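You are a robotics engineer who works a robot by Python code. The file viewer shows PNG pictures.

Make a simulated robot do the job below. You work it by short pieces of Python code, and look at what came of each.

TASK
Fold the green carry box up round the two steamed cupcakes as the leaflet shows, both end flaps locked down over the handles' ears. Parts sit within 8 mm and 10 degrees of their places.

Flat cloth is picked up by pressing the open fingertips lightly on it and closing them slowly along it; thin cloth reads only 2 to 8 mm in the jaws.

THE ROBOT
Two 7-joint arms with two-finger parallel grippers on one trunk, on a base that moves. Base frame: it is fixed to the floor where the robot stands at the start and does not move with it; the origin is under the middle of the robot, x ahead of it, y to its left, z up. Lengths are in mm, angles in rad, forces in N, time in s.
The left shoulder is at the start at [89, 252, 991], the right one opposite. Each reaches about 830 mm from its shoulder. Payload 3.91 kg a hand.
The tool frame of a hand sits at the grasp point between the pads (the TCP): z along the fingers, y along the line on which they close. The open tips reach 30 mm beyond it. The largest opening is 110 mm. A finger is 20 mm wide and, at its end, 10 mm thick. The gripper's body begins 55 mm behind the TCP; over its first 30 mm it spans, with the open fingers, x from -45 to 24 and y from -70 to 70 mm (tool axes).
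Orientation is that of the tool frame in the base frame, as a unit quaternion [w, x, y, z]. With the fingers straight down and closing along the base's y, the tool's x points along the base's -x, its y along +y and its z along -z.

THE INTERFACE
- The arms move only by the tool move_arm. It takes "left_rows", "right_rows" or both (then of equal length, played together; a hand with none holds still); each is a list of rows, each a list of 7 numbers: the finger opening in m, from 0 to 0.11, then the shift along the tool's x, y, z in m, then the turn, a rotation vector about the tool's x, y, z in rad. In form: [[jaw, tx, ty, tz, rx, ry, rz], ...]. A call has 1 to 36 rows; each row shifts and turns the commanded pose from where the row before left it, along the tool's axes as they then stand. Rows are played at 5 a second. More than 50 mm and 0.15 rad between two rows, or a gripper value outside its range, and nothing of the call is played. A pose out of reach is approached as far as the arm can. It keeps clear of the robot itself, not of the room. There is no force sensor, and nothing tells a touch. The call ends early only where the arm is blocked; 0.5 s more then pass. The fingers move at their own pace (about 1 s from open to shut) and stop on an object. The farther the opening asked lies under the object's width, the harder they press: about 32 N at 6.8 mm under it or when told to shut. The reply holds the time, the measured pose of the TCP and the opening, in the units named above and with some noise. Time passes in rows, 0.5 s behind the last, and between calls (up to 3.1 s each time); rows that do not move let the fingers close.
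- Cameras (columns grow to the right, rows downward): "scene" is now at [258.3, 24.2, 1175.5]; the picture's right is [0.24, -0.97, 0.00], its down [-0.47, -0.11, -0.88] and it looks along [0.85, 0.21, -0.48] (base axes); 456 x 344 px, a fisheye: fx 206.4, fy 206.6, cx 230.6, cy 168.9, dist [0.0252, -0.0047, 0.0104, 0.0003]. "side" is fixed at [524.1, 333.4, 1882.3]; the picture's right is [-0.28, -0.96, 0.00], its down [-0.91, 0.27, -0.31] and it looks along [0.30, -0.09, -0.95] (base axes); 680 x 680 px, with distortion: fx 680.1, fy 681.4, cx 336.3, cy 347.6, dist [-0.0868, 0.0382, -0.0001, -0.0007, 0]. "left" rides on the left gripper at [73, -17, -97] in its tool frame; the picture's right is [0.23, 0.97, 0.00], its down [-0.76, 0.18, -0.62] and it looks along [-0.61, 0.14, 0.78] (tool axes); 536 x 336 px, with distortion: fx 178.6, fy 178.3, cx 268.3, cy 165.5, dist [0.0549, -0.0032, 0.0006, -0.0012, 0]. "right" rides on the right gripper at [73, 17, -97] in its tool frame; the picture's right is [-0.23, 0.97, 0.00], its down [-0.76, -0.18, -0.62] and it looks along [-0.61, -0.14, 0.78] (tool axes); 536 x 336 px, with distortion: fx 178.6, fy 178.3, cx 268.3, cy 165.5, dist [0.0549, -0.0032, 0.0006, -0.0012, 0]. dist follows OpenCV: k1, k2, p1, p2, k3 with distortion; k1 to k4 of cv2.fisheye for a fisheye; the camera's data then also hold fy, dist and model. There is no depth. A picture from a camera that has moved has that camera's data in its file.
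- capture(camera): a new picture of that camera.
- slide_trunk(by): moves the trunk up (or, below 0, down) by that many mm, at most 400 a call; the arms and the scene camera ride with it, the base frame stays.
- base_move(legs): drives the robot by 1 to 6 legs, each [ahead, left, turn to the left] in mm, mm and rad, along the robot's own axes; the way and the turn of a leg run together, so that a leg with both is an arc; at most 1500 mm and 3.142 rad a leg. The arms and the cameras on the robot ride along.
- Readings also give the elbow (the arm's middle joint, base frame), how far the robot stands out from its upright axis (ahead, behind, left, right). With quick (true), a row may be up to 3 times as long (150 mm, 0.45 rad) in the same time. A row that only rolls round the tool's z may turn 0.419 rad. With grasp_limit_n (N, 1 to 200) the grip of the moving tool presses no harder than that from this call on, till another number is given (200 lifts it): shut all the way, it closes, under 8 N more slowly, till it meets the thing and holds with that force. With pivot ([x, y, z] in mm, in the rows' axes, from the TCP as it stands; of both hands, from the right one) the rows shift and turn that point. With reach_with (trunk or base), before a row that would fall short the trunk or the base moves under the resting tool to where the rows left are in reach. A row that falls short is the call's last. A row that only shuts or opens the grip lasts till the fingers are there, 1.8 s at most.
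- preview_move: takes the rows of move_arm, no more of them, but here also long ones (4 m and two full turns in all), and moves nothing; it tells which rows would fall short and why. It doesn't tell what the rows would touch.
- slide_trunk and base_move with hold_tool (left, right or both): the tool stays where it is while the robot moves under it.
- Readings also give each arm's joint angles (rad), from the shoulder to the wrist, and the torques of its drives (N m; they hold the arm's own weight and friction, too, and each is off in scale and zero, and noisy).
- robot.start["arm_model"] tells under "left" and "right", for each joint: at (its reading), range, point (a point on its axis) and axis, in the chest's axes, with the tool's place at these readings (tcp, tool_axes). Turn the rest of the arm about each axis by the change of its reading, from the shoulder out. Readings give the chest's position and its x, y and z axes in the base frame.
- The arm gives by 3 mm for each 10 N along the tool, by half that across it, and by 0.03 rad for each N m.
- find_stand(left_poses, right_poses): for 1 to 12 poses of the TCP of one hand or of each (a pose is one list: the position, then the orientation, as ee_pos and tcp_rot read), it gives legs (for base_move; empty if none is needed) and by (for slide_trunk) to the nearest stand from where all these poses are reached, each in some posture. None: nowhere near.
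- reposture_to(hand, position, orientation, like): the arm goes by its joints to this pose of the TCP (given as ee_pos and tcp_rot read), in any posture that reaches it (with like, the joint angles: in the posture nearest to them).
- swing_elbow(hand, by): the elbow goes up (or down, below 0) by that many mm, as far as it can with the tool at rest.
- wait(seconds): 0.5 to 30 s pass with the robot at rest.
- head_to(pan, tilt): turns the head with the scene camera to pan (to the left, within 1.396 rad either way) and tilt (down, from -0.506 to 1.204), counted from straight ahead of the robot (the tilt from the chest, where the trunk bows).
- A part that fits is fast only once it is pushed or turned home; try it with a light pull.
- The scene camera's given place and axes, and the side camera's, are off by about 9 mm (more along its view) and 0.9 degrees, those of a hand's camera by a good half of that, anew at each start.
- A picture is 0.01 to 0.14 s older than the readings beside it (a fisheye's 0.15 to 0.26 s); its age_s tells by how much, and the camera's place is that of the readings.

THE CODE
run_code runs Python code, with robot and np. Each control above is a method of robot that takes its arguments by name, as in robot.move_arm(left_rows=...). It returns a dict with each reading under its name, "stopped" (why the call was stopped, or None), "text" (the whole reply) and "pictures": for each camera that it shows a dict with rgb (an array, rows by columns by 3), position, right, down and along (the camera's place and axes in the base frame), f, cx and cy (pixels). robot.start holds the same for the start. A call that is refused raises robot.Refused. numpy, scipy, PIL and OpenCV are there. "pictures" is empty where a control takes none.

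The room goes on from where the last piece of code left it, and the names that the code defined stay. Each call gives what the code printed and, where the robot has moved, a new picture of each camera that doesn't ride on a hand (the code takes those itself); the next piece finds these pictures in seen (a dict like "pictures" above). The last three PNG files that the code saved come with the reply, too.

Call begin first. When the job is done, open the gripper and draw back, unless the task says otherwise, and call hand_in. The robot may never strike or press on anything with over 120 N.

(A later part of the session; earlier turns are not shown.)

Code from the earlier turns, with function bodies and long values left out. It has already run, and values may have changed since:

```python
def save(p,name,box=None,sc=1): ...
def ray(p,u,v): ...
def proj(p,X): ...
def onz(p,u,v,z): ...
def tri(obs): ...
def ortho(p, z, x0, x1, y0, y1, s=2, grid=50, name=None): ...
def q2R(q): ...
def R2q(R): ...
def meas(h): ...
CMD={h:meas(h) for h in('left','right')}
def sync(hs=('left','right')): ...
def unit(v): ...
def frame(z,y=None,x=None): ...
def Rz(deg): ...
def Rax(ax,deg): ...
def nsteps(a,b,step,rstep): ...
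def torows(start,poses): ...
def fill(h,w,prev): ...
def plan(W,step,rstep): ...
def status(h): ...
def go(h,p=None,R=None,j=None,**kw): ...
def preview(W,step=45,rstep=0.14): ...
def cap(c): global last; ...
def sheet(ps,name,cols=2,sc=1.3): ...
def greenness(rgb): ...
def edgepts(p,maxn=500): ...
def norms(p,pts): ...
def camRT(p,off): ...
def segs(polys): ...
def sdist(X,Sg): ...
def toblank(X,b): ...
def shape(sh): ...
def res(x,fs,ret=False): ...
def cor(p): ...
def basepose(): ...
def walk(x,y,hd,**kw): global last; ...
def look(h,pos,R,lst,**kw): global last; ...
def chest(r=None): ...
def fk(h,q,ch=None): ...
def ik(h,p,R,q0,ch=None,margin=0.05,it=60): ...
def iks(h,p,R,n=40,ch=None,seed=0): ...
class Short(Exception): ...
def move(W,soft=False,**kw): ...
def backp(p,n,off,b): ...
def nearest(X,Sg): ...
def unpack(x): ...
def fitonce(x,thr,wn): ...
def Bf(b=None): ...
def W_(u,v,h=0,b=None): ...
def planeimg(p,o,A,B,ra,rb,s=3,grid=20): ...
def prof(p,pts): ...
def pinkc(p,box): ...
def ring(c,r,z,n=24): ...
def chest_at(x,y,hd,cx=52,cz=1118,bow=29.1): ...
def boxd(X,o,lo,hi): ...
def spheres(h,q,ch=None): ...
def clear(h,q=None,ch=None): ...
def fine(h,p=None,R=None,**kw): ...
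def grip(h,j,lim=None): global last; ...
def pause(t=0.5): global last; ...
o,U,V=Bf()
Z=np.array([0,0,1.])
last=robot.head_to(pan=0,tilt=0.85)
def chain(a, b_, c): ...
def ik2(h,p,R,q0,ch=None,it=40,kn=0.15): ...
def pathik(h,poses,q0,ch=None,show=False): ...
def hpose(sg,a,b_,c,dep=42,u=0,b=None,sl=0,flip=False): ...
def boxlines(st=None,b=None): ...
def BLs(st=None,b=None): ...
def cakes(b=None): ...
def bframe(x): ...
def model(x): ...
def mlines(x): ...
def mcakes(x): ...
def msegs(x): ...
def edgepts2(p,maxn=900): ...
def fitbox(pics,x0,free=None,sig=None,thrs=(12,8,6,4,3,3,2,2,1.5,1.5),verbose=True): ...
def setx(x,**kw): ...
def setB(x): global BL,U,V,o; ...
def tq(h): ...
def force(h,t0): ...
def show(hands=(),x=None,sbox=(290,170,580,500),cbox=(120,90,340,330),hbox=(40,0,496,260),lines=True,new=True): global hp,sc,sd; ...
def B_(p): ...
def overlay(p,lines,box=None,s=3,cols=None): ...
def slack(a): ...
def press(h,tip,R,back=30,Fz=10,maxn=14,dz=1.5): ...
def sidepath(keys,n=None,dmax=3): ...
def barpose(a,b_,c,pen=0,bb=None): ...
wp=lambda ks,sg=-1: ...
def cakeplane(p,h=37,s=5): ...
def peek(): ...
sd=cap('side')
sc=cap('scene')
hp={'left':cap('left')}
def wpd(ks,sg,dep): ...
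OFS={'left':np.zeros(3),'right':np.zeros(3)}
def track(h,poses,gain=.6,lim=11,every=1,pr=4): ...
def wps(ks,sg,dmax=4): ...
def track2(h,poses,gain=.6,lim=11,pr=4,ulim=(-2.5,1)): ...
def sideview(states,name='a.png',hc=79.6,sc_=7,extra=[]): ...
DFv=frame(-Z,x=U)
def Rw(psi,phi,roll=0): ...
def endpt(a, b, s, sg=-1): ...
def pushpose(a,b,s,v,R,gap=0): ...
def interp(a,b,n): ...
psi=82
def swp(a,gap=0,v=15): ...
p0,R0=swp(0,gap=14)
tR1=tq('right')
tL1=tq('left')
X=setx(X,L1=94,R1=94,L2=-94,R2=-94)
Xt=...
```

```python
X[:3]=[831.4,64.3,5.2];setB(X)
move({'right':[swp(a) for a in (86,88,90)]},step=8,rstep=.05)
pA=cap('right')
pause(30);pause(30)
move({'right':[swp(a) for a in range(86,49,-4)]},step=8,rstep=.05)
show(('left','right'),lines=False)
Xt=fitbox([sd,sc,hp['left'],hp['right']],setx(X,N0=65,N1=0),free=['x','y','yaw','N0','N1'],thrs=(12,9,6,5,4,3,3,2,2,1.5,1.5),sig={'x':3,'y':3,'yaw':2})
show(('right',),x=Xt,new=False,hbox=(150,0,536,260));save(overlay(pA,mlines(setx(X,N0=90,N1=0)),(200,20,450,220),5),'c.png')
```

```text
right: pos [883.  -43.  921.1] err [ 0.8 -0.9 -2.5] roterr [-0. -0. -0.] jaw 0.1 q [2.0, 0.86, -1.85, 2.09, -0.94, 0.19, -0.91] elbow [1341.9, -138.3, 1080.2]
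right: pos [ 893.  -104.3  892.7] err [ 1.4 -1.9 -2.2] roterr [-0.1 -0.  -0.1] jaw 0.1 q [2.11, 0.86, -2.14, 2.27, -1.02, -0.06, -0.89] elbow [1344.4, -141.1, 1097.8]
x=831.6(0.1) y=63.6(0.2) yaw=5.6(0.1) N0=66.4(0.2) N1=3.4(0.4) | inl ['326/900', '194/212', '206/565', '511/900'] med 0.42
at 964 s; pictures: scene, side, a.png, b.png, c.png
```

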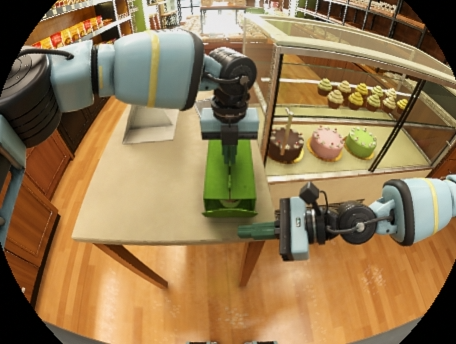

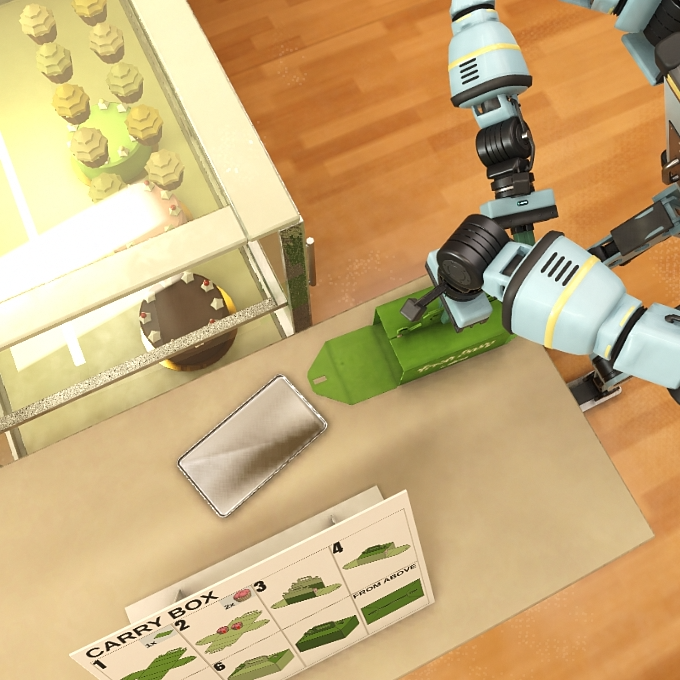

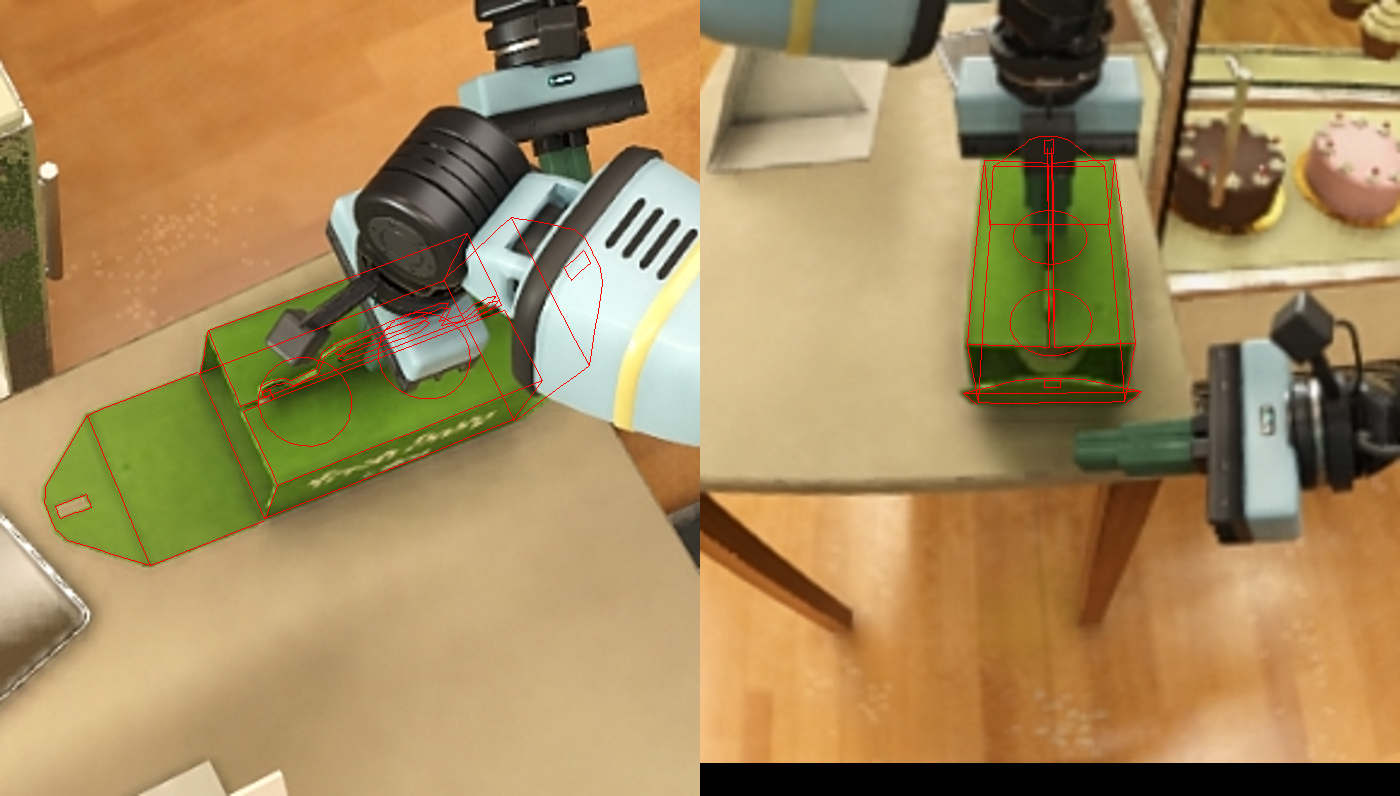

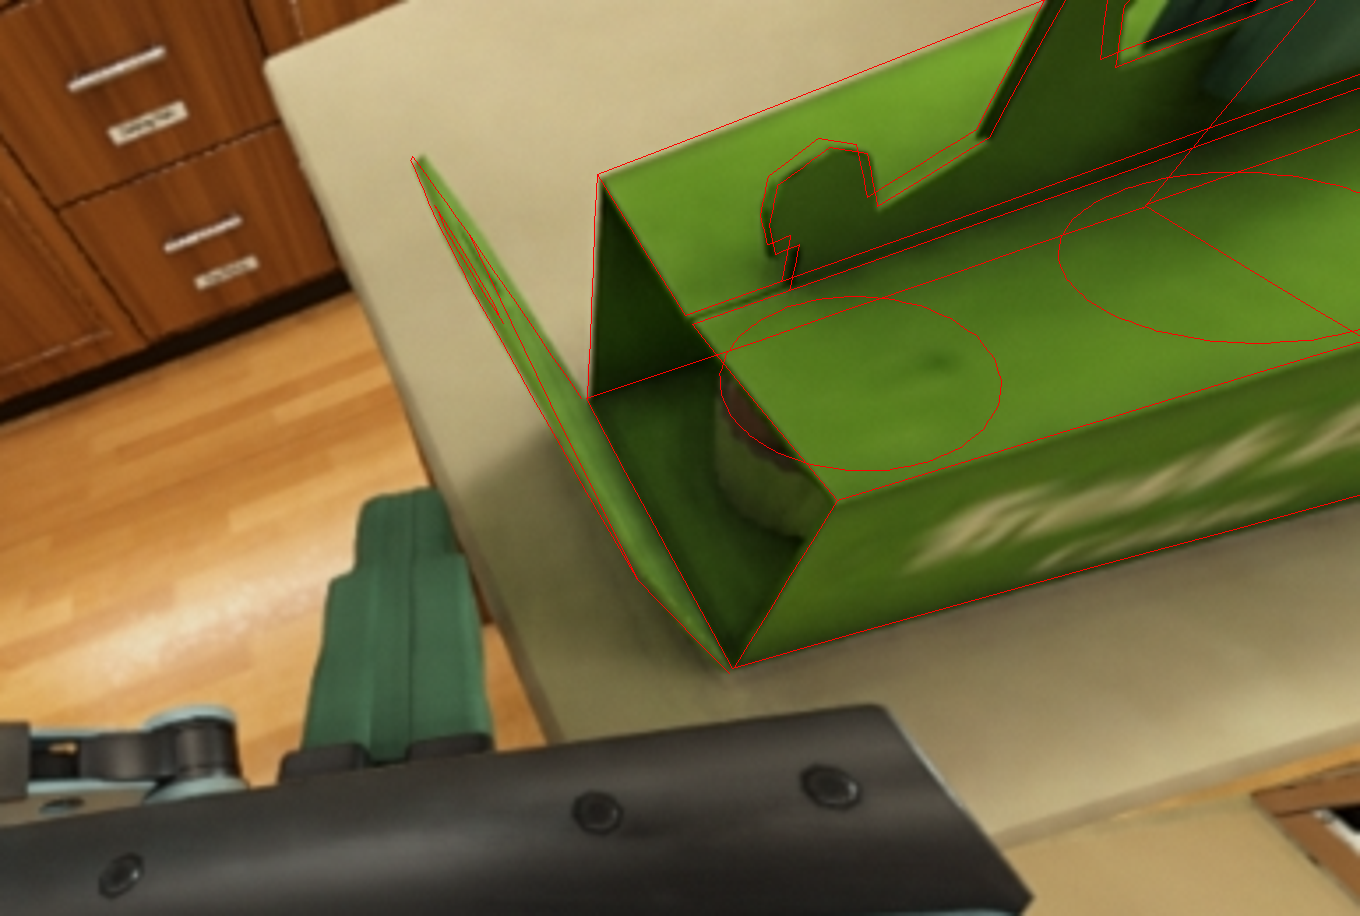

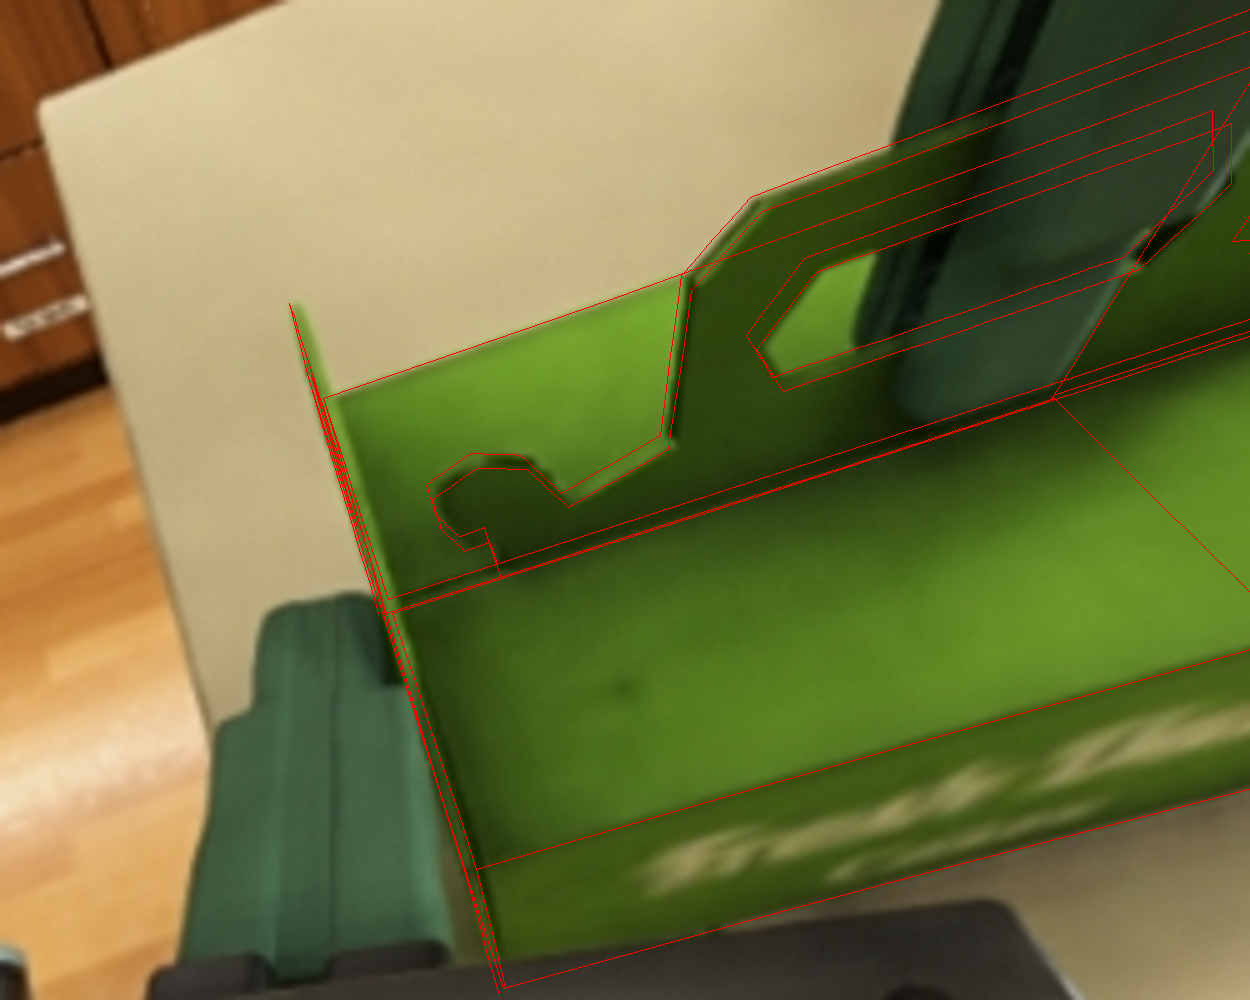

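```python
X=setx(X,N0=67,N1=1);X[:3]=[831.5,64.0,5.3];setB(X)
pc,Rc=CMD['right']
go('right',pc+V*140-U*30+Z*40,Rc,step=20)
go('left',W_(0,0,130)+OFS['left'],DFv,step=3,tol=9)
grip('left',44);pause(.5)
DFv=frame(-Z,x=U)
go('left',W_(0,0,190),DFv,44,step=15)
print(pathik('left',[(W_(0,0,190),Rz(-a)@DFv) for a in range(0,181,15)],last['left_joint angles'])[3][-1])
move({'left':[(W_(0,0,190),Rz(-a)@DFv,44) for a in (45,90,135,180)]},rstep=.14)
show(('left',),lines=False)
Xt=fitbox([sd,sc,hp['left']],setx(X,L0=85.5,L1=86,L2=-85,R0=86,R1=86,R2=-85),free=['x','y','yaw','L0','L1','L2','R0','R1','R2','N0'],thrs=(6,5,4,3,3,2,2,1.5,1.5),sig={'x':3,'y':3,'yaw':2,'L0':4,'L1':3,'L2':3,'R0':3,'R1':3,'R2':3})
show(('left',),x=Xt,new=False)
```

```text
right: pos [1035.4 -120.7  933. ] err [ 1.6 -1.3 -1.9] roterr [-0. -0. -0.] jaw 0.1 q [1.75, 1.45, -1.62, 2.36, -0.69, 0.48, -1.34] elbow [1451.9, -302.0, 1082.7]
left: pos [830.2  62.9 948.6] err [-1.8 -0.1 -1.3] roterr [-0.1  0.1 -0. ] jaw 3.0 q [2.42, 0.09, -2.0, 1.3, -1.12, 1.3, 1.07] elbow [596.8, -127.6, 1206.5]
left: pos [ 829.4   64.4 1010.9] err [-2.1  0.4 -0.1] roterr [-0.1  0.1 -0.1] jaw 43.5 q [2.5, 0.1, -1.94, 1.25, -1.07, 1.41, 1.04] elbow [598.2, -135.1, 1235.2]
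[ 2.3  0.1 -1.7  1.2 -1.3  1.6 -2. ]
left: pos [ 829.8   64.9 1011. ] err [-1.7  0.9  0. ] roterr [0.2 0.2 0.2] jaw 43.5 q [2.32, 0.14, -1.65, 1.25, -1.33, 1.6, -2.04] elbow [583.2, -121.6, 1184.2]
x=830.5(0.2) y=61.9(0.2) yaw=5.2(0.1) L0=90.3(0.2) L1=87.1(2.1) L2=-84.2(2.1) R0=89.8(0.2) R1=84.9(1.8) R2=-86.2(2.5) N0=68.3(0.8) | inl ['366/900', '240/263', '346/498'] med 0.14
at 975 s; pictures: scene, side, a.png, b.png
```

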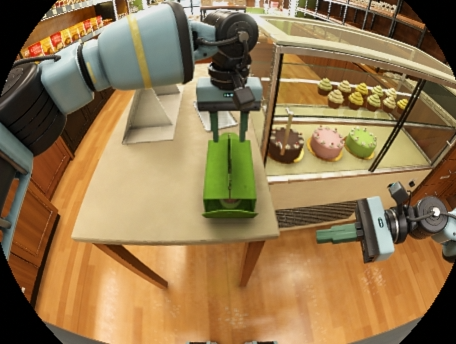

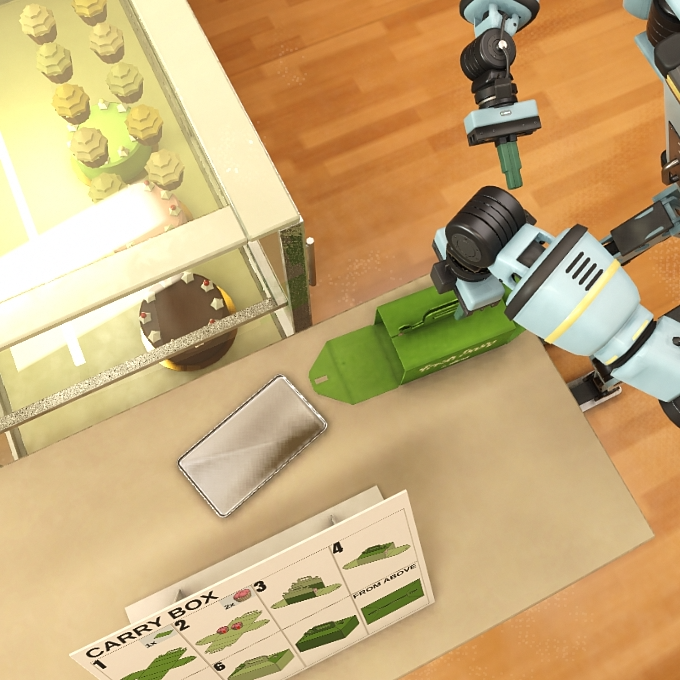

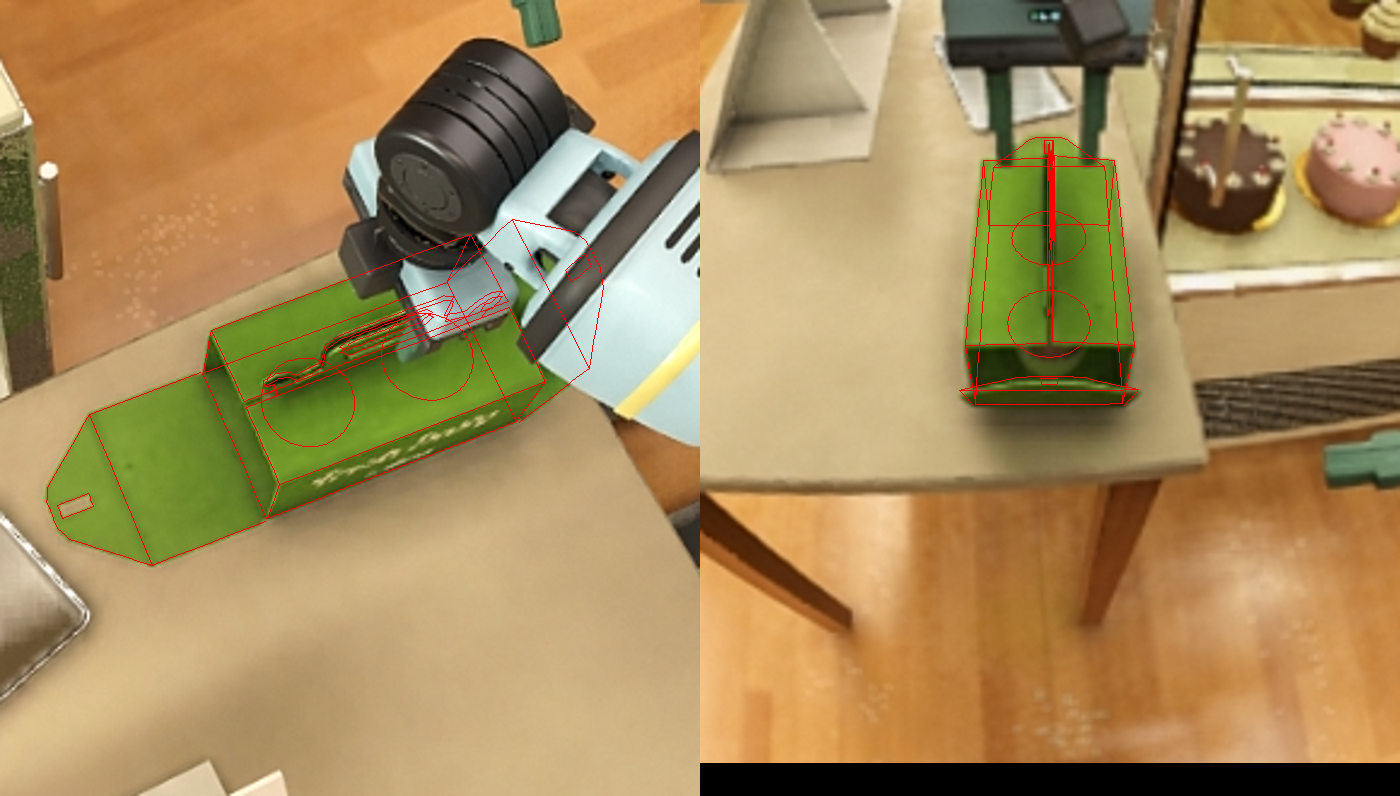

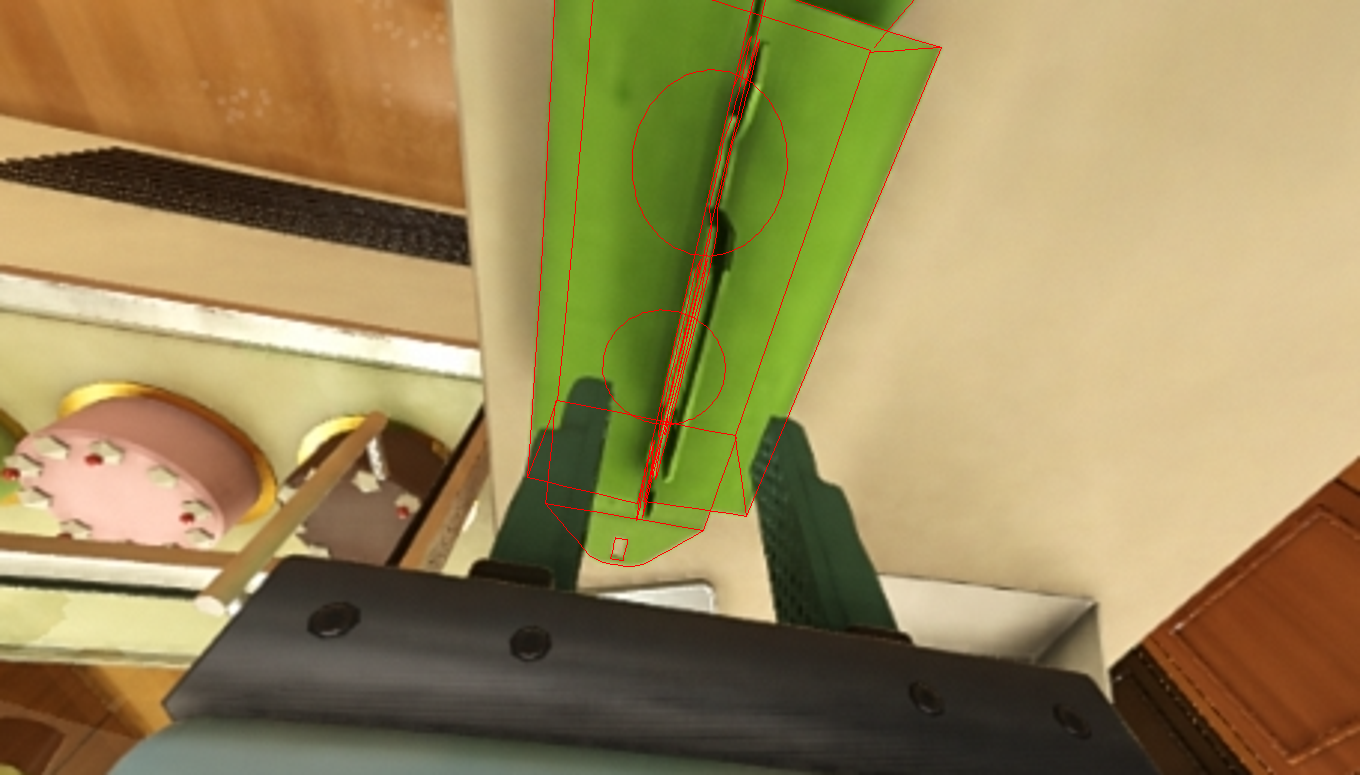

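```python
X=setx(X,L0=90,R0=90,L1=86.5,R1=86.5,L2=-86.5,R2=-86.5,N0=67.5);X[:3]=[830.6,62.1,5.2];setB(X)
Dv=frame(-Z,x=-U)
pt=W_(0,0,165);go('left',pt,Dv,44,step=10);e=meas('left')[0]-pt
pt=W_(0,0,128);go('left',pt-e*.8,Dv,30,step=8);print(B_(meas('left')[0]))
print(grip('left',10,32));print(grip('left',0,32))
eL=e*.8
print(B_(meas('left')[0]))
go('left',W_(0,0,142)-eL,Dv,step=2)
print(B_(meas('left')[0]))
show(('left','right'),lines=False)
Xt=fitbox([sd,sc,hp['left'],hp['right']],setx(X,dz=12),free=['x','y','yaw','dz','rollU','pitchV','L0','R0','N0','F0'],thrs=(6,5,4,3,3,2,2,1.5,1.5),sig={'x':3,'y':3,'yaw':2,'L0':4,'R0':3})
show(('left','right'),x=Xt,new=False)
```

```text
left: pos [827.7  62.2 984.7] err [-2.9  0.1 -1.3] roterr [ 0.2  0.2 -0.1] jaw 43.5 q [2.28, 0.15, -1.67, 1.28, -1.36, 1.56, -2.02] elbow [579.1, -121.6, 1171.9]
left: pos [830.4  62.3 949.3] err [-2.5  0.3 -0.7] roterr [ 0.1  0.1 -0.2] jaw 30.4 q [2.25, 0.14, -1.72, 1.3, -1.38, 1.5, -2.0] elbow [582.2, -117.0, 1156.0]
[  0.2  -0.2 128.3]
10.6
3.2
[  0.2  -0.3 128.4]
left: pos [832.1  62.7 964.6] err [-0.8  0.7  0.6] roterr [ 0.1  0.1 -0.2] jaw 3.0 q [2.27, 0.14, -1.7, 1.29, -1.36, 1.52, -2.01] elbow [581.6, -118.9, 1163.8]
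[  0.5   1.5 143.6]
x=831.1(0.2) y=63.1(0.2) yaw=5.2(0.1) dz=5.1(0.3) rollU=-0.6(0.3) pitchV=0.2(0.2) L0=90.2(0.2) R0=91.0(0.3) N0=67.2(0.5) F0=-0.3(0.5) | inl ['325/900', '246/252', '203/547', '394/758'] med 0.22
at 981 s; pictures: scene, side, a.png, b.png, c.png
```

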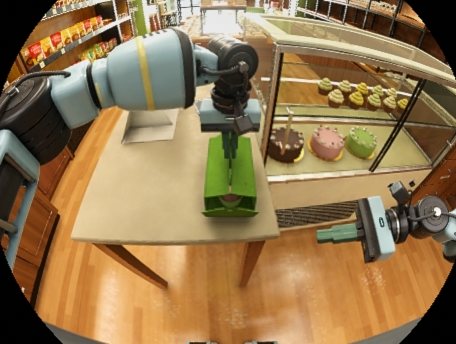

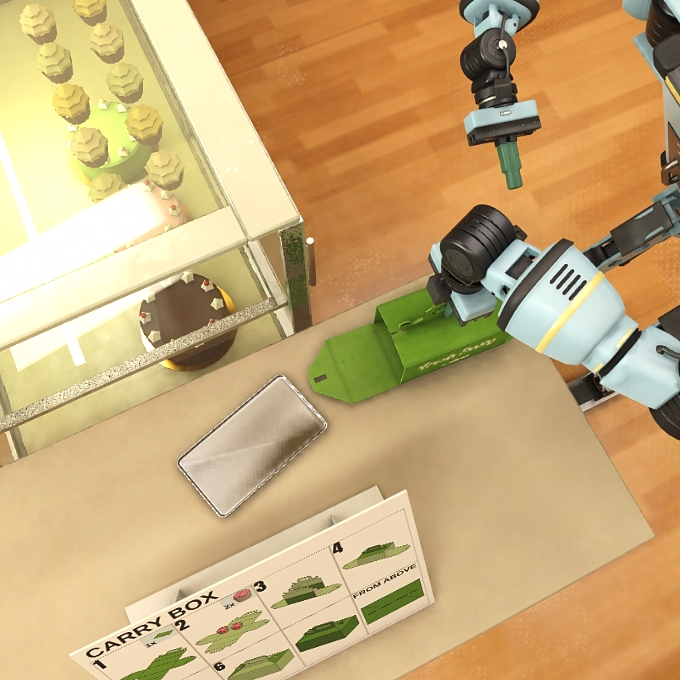

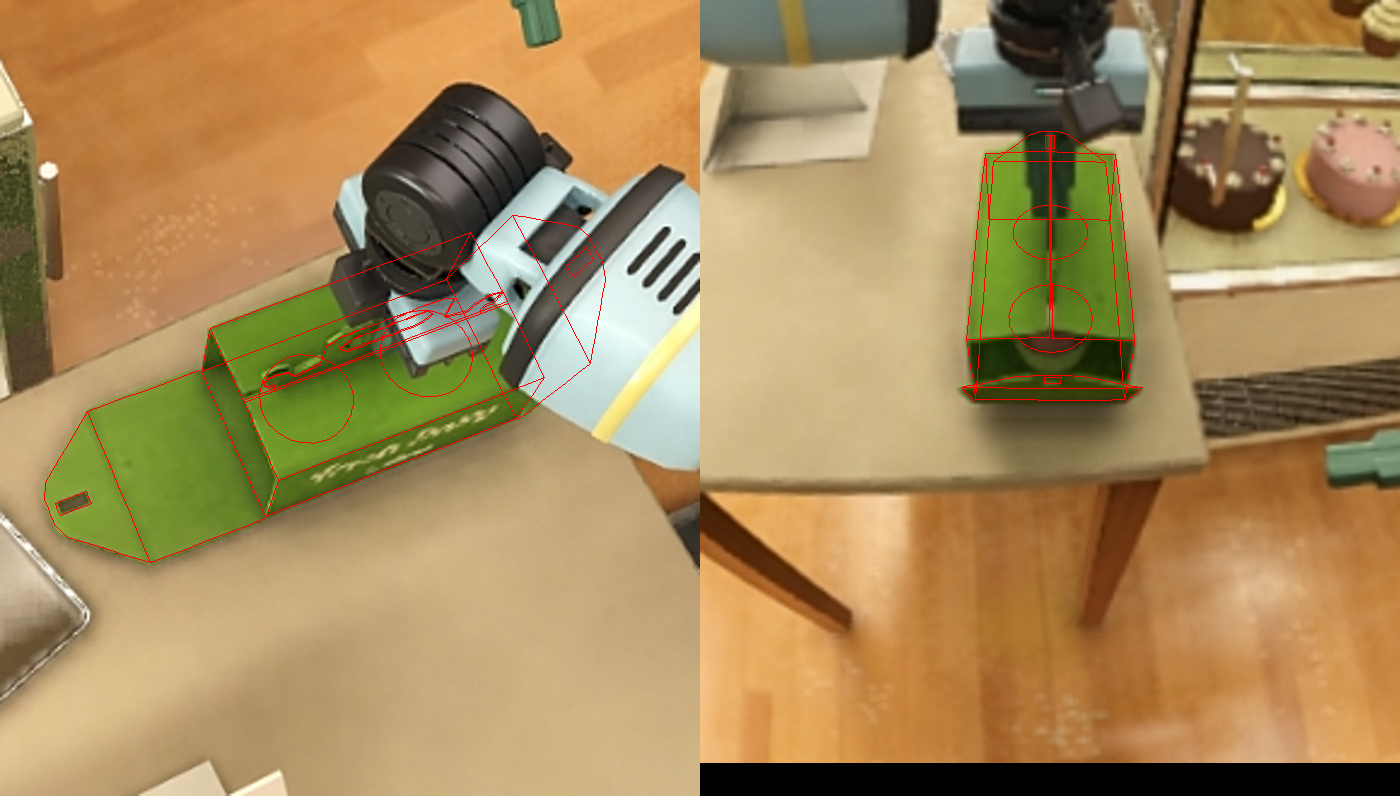

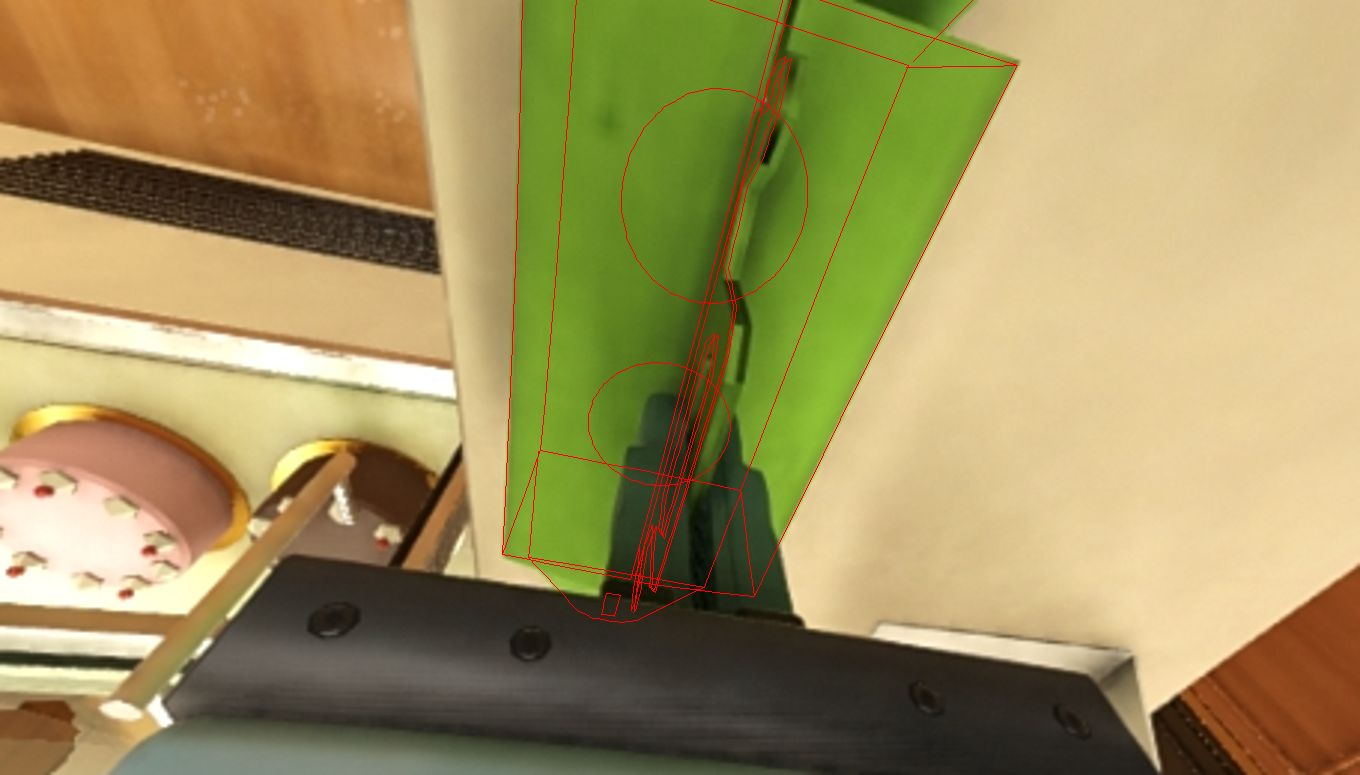

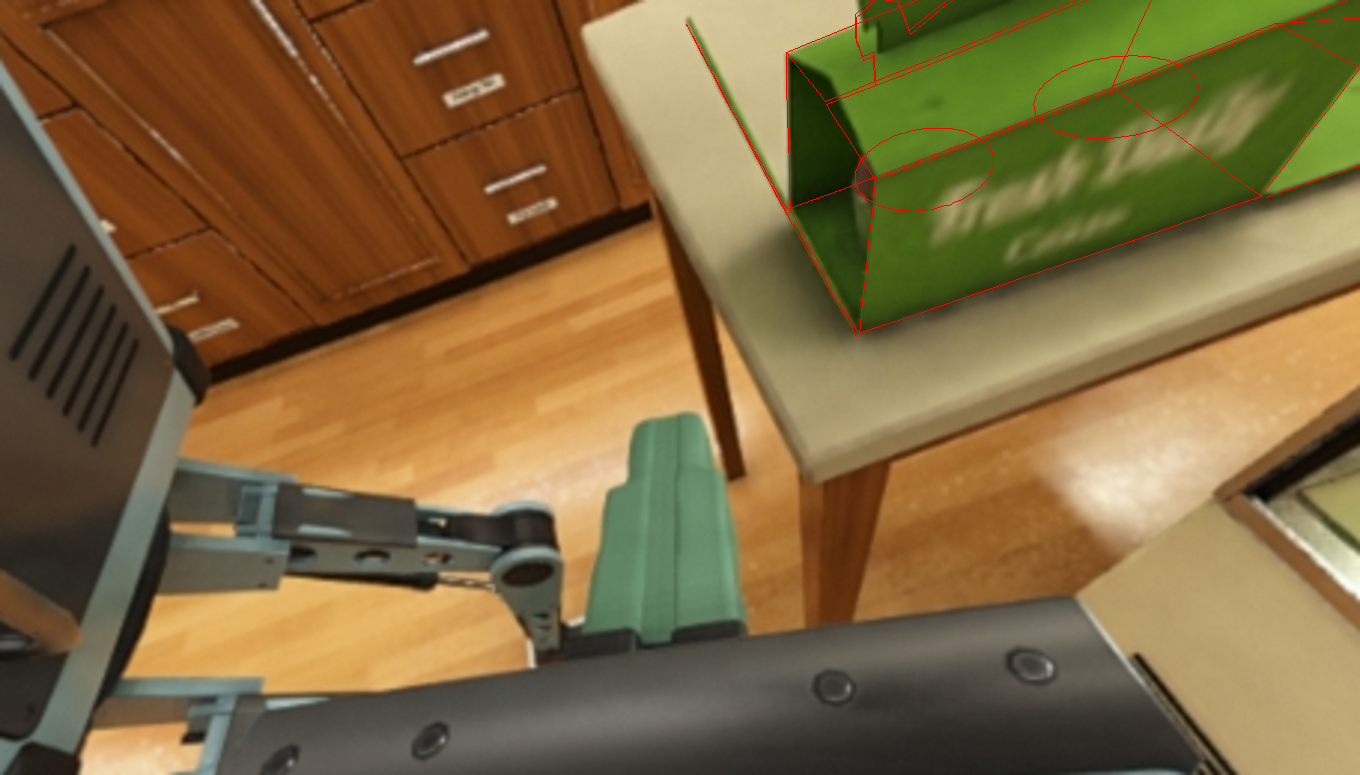

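```python
print(onz(cor(sd),(378,487),822), onz(cor(sd),(327,425),835))
c0=W_(0,0,0).copy();cT=c0+np.array([0,-25,0])
go('left',c0+Z*147-eL,Dv,step=2)
go('left',cT+Z*147-eL,Dv,step=4)
move({'left':[(cT+Z*147-eL,Rz(a)@Dv,0) for a in (3,8,45,82,87,90)]},rstep=.05)
Xq=setx(X,dz=9,L1=76,R1=76,L2=-76,R2=-76);Xq[:3]=[cT[0],cT[1],X[2]+90]
show(('left',),x=Xq,sbox=(290,170,620,560))
```

```text
Traceback (most recent call last):
  File "code97", line 2, in <module>
    print(onz(cor(sd),(378,487),822), onz(cor(sd),(327,425),835))
          ~~~^^^^^^^^^^^^^^^^^^^^^^^
TypeError: onz() missing 1 required positional argument: 'z'
at 981 s; pictures: none, as the robot has not moved
```

```python
print(onz(cor(sd),378,487,822), onz(cor(sd),327,425,835))
c0=W_(0,0,0).copy();cT=c0+np.array([0,-25,0])
go('left',c0+Z*147-eL,Dv,step=2)
go('left',cT+Z*147-eL,Dv,step=4)
move({'left':[(cT+Z*147-eL,Rz(a)@Dv,0) for a in (1,3,8,30)]},rstep=.05)
Xq=setx(X,dz=9,L1=76,R1=76,L2=-76,R2=-76);Xq[:3]=[cT[0],cT[1],X[2]+30]
show(('left',),x=Xq,sbox=(290,170,620,560))
```

```text
[617.7 235.9 822. ] [732.2 285.6 835. ]
left: pos [832.6  63.2 968.1] err [-0.3  1.2 -0.9] roterr [ 0.1  0.1 -0.2] jaw 3.0 q [2.28, 0.14, -1.7, 1.28, -1.36, 1.53, -2.01] elbow [583.9, -119.0, 1164.4]
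left: pos [833.2  37.7 968.5] err [ 0.3  0.7 -0.5] roterr [ 0.2  0.  -0.2] jaw 3.0 q [2.28, 0.19, -1.69, 1.42, -1.36, 1.52, -1.93] elbow [568.4, -122.8, 1166.9]
left: pos [832.3  37.9 967.6] err [-0.6  0.9 -1.4] roterr [-0.   0.2 -0.1] jaw 3.0 q [2.31, 0.18, -1.73, 1.42, -1.33, 1.49, -1.41] elbow [571.2, -123.3, 1176.5]
at 987 s; pictures: scene, side, a.png, b.png
```

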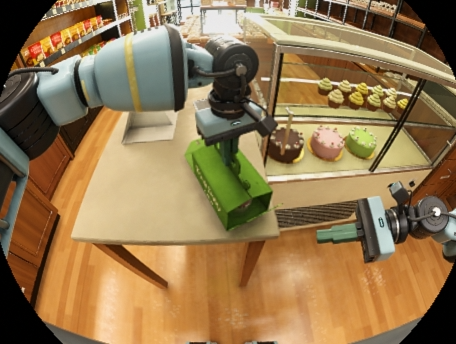

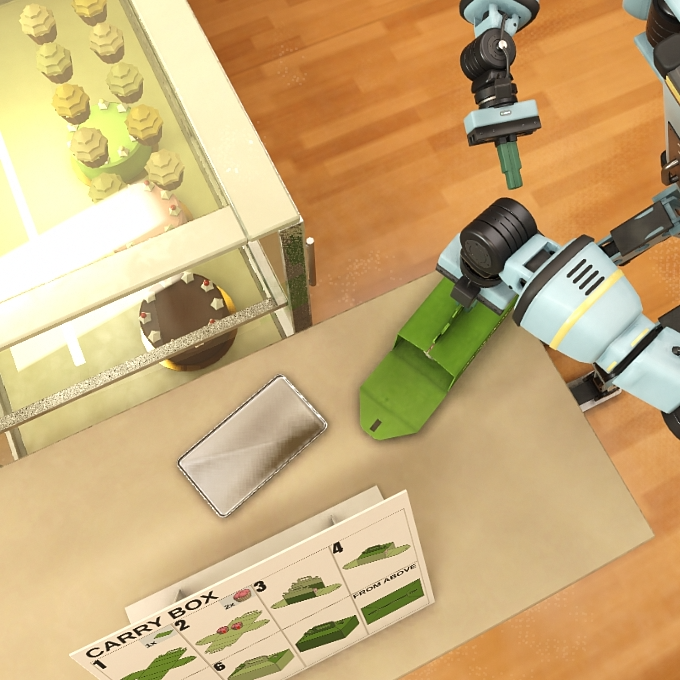

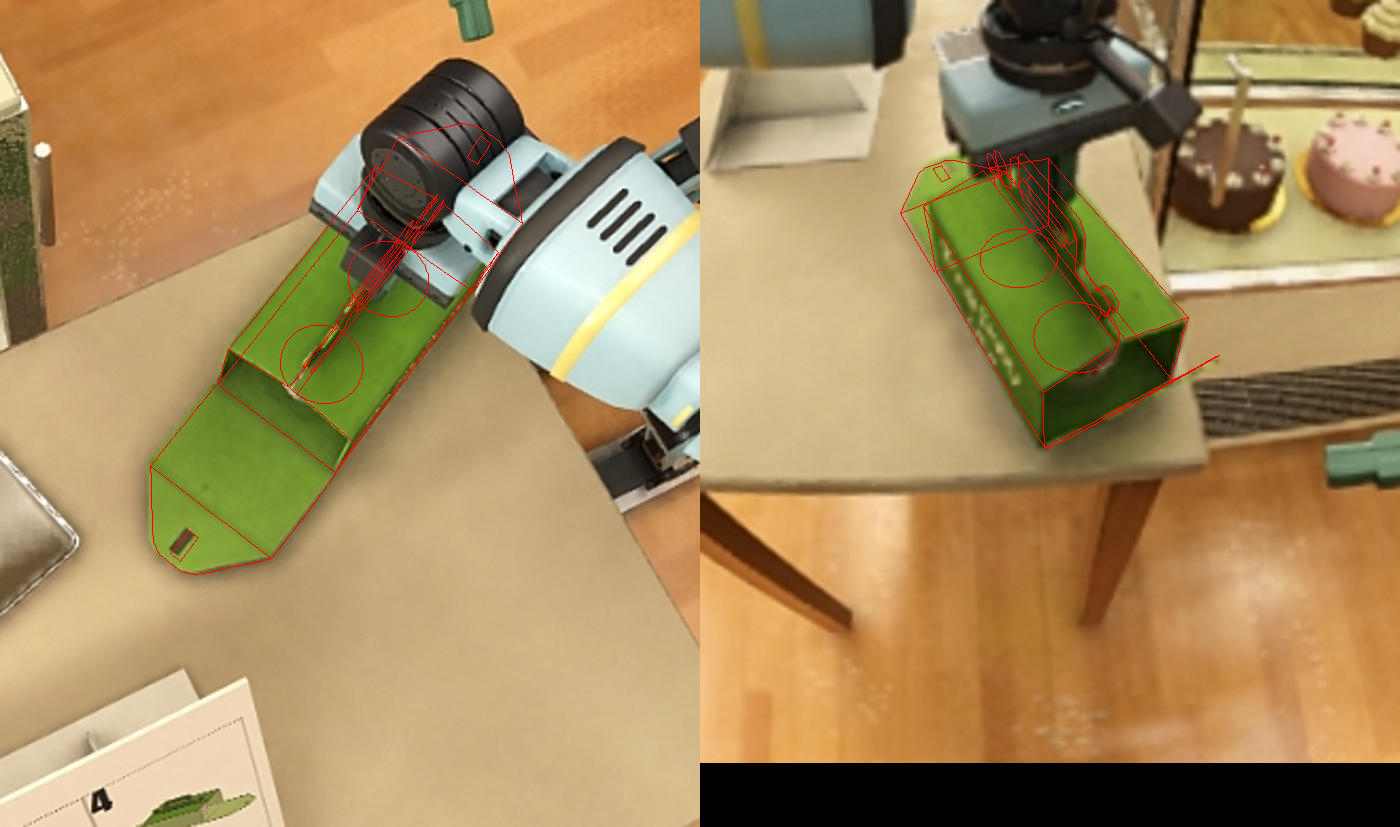

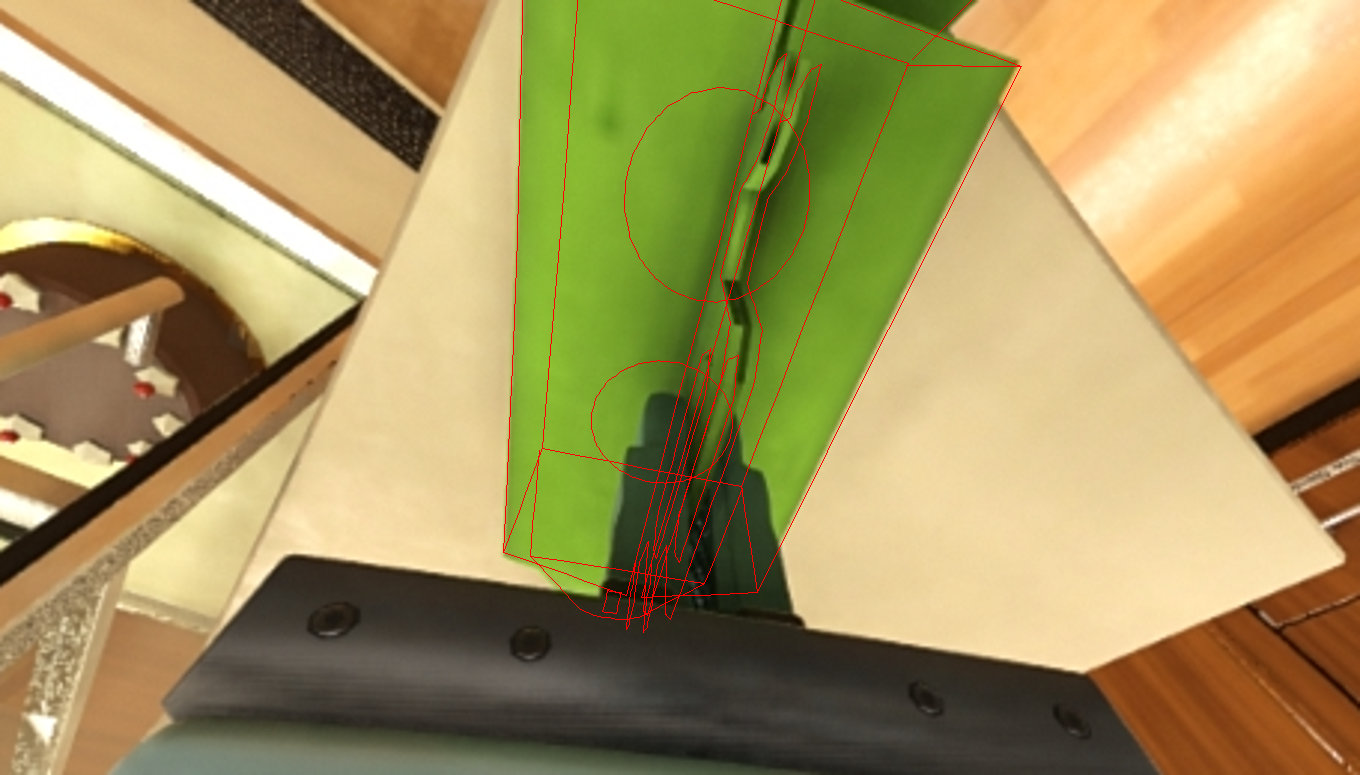

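```python
move({'left':[(cT+Z*147-eL,Rz(a)@Dv,0) for a in (31,33,38,100,172,177,179,180)]},rstep=.05)
DFv=Rz(180)@Dv
go('left',c0+Z*147,DFv,step=4);e=meas('left')[0]-(c0+Z*147);eL=e*np.array([.8,.8,0])
go('left',c0+Z*122-eL,DFv,step=2.5)
print(B_(meas('left')[0]))
X=setx(X,N0=0,N1=0,F0=67.5,F1=1,L1=93.5,R1=93.5,L2=-93.5,R2=-93.5)
show(('left','right'),lines=False)
Xt=fitbox([sd,sc,hp['left'],hp['right']],X,free=['x','y','yaw','L0','R0','N0','F0'],thrs=(6,5,4,3,3,2,2,1.5,1.5),sig={'x':3,'y':3,'yaw':2,'L0':4,'R0':3})
show(('left','right'),x=Xt,new=False)
```

```text
left: pos [831.3  37.3 969.6] err [-1.6  0.3  0.6] roterr [-0.2 -0.  -0.1] jaw 3.0 q [2.44, 0.14, -1.94, 1.42, -1.15, 1.33, 1.15] elbow [578.1, -132.3, 1216.7]
left: pos [829.2  62.7 967.5] err [-1.4  0.6 -0.5] roterr [-0.1 -0.1 -0.1] jaw 3.0 q [2.41, 0.11, -1.94, 1.29, -1.15, 1.36, 1.07] elbow [591.0, -128.9, 1212.1]
left: pos [831.9  61.8 943.2] err [0.2 0.2 0.2] roterr [-0.2  0.1 -0.1] jaw 3.0 q [2.38, 0.11, -1.96, 1.31, -1.18, 1.32, 1.09] elbow [591.2, -126.1, 1195.9]
[ -0.4   1.3 122.2]
x=831.6(0.2) y=62.2(0.2) yaw=5.0(0.1) L0=89.8(0.2) R0=90.6(0.2) N0=-0.4(0.3) F0=66.6(0.2) | inl ['262/900', '384/413', '198/568', '555/900'] med 0.27
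at 1003 s; pictures: scene, side, a.png, b.png, c.png
```

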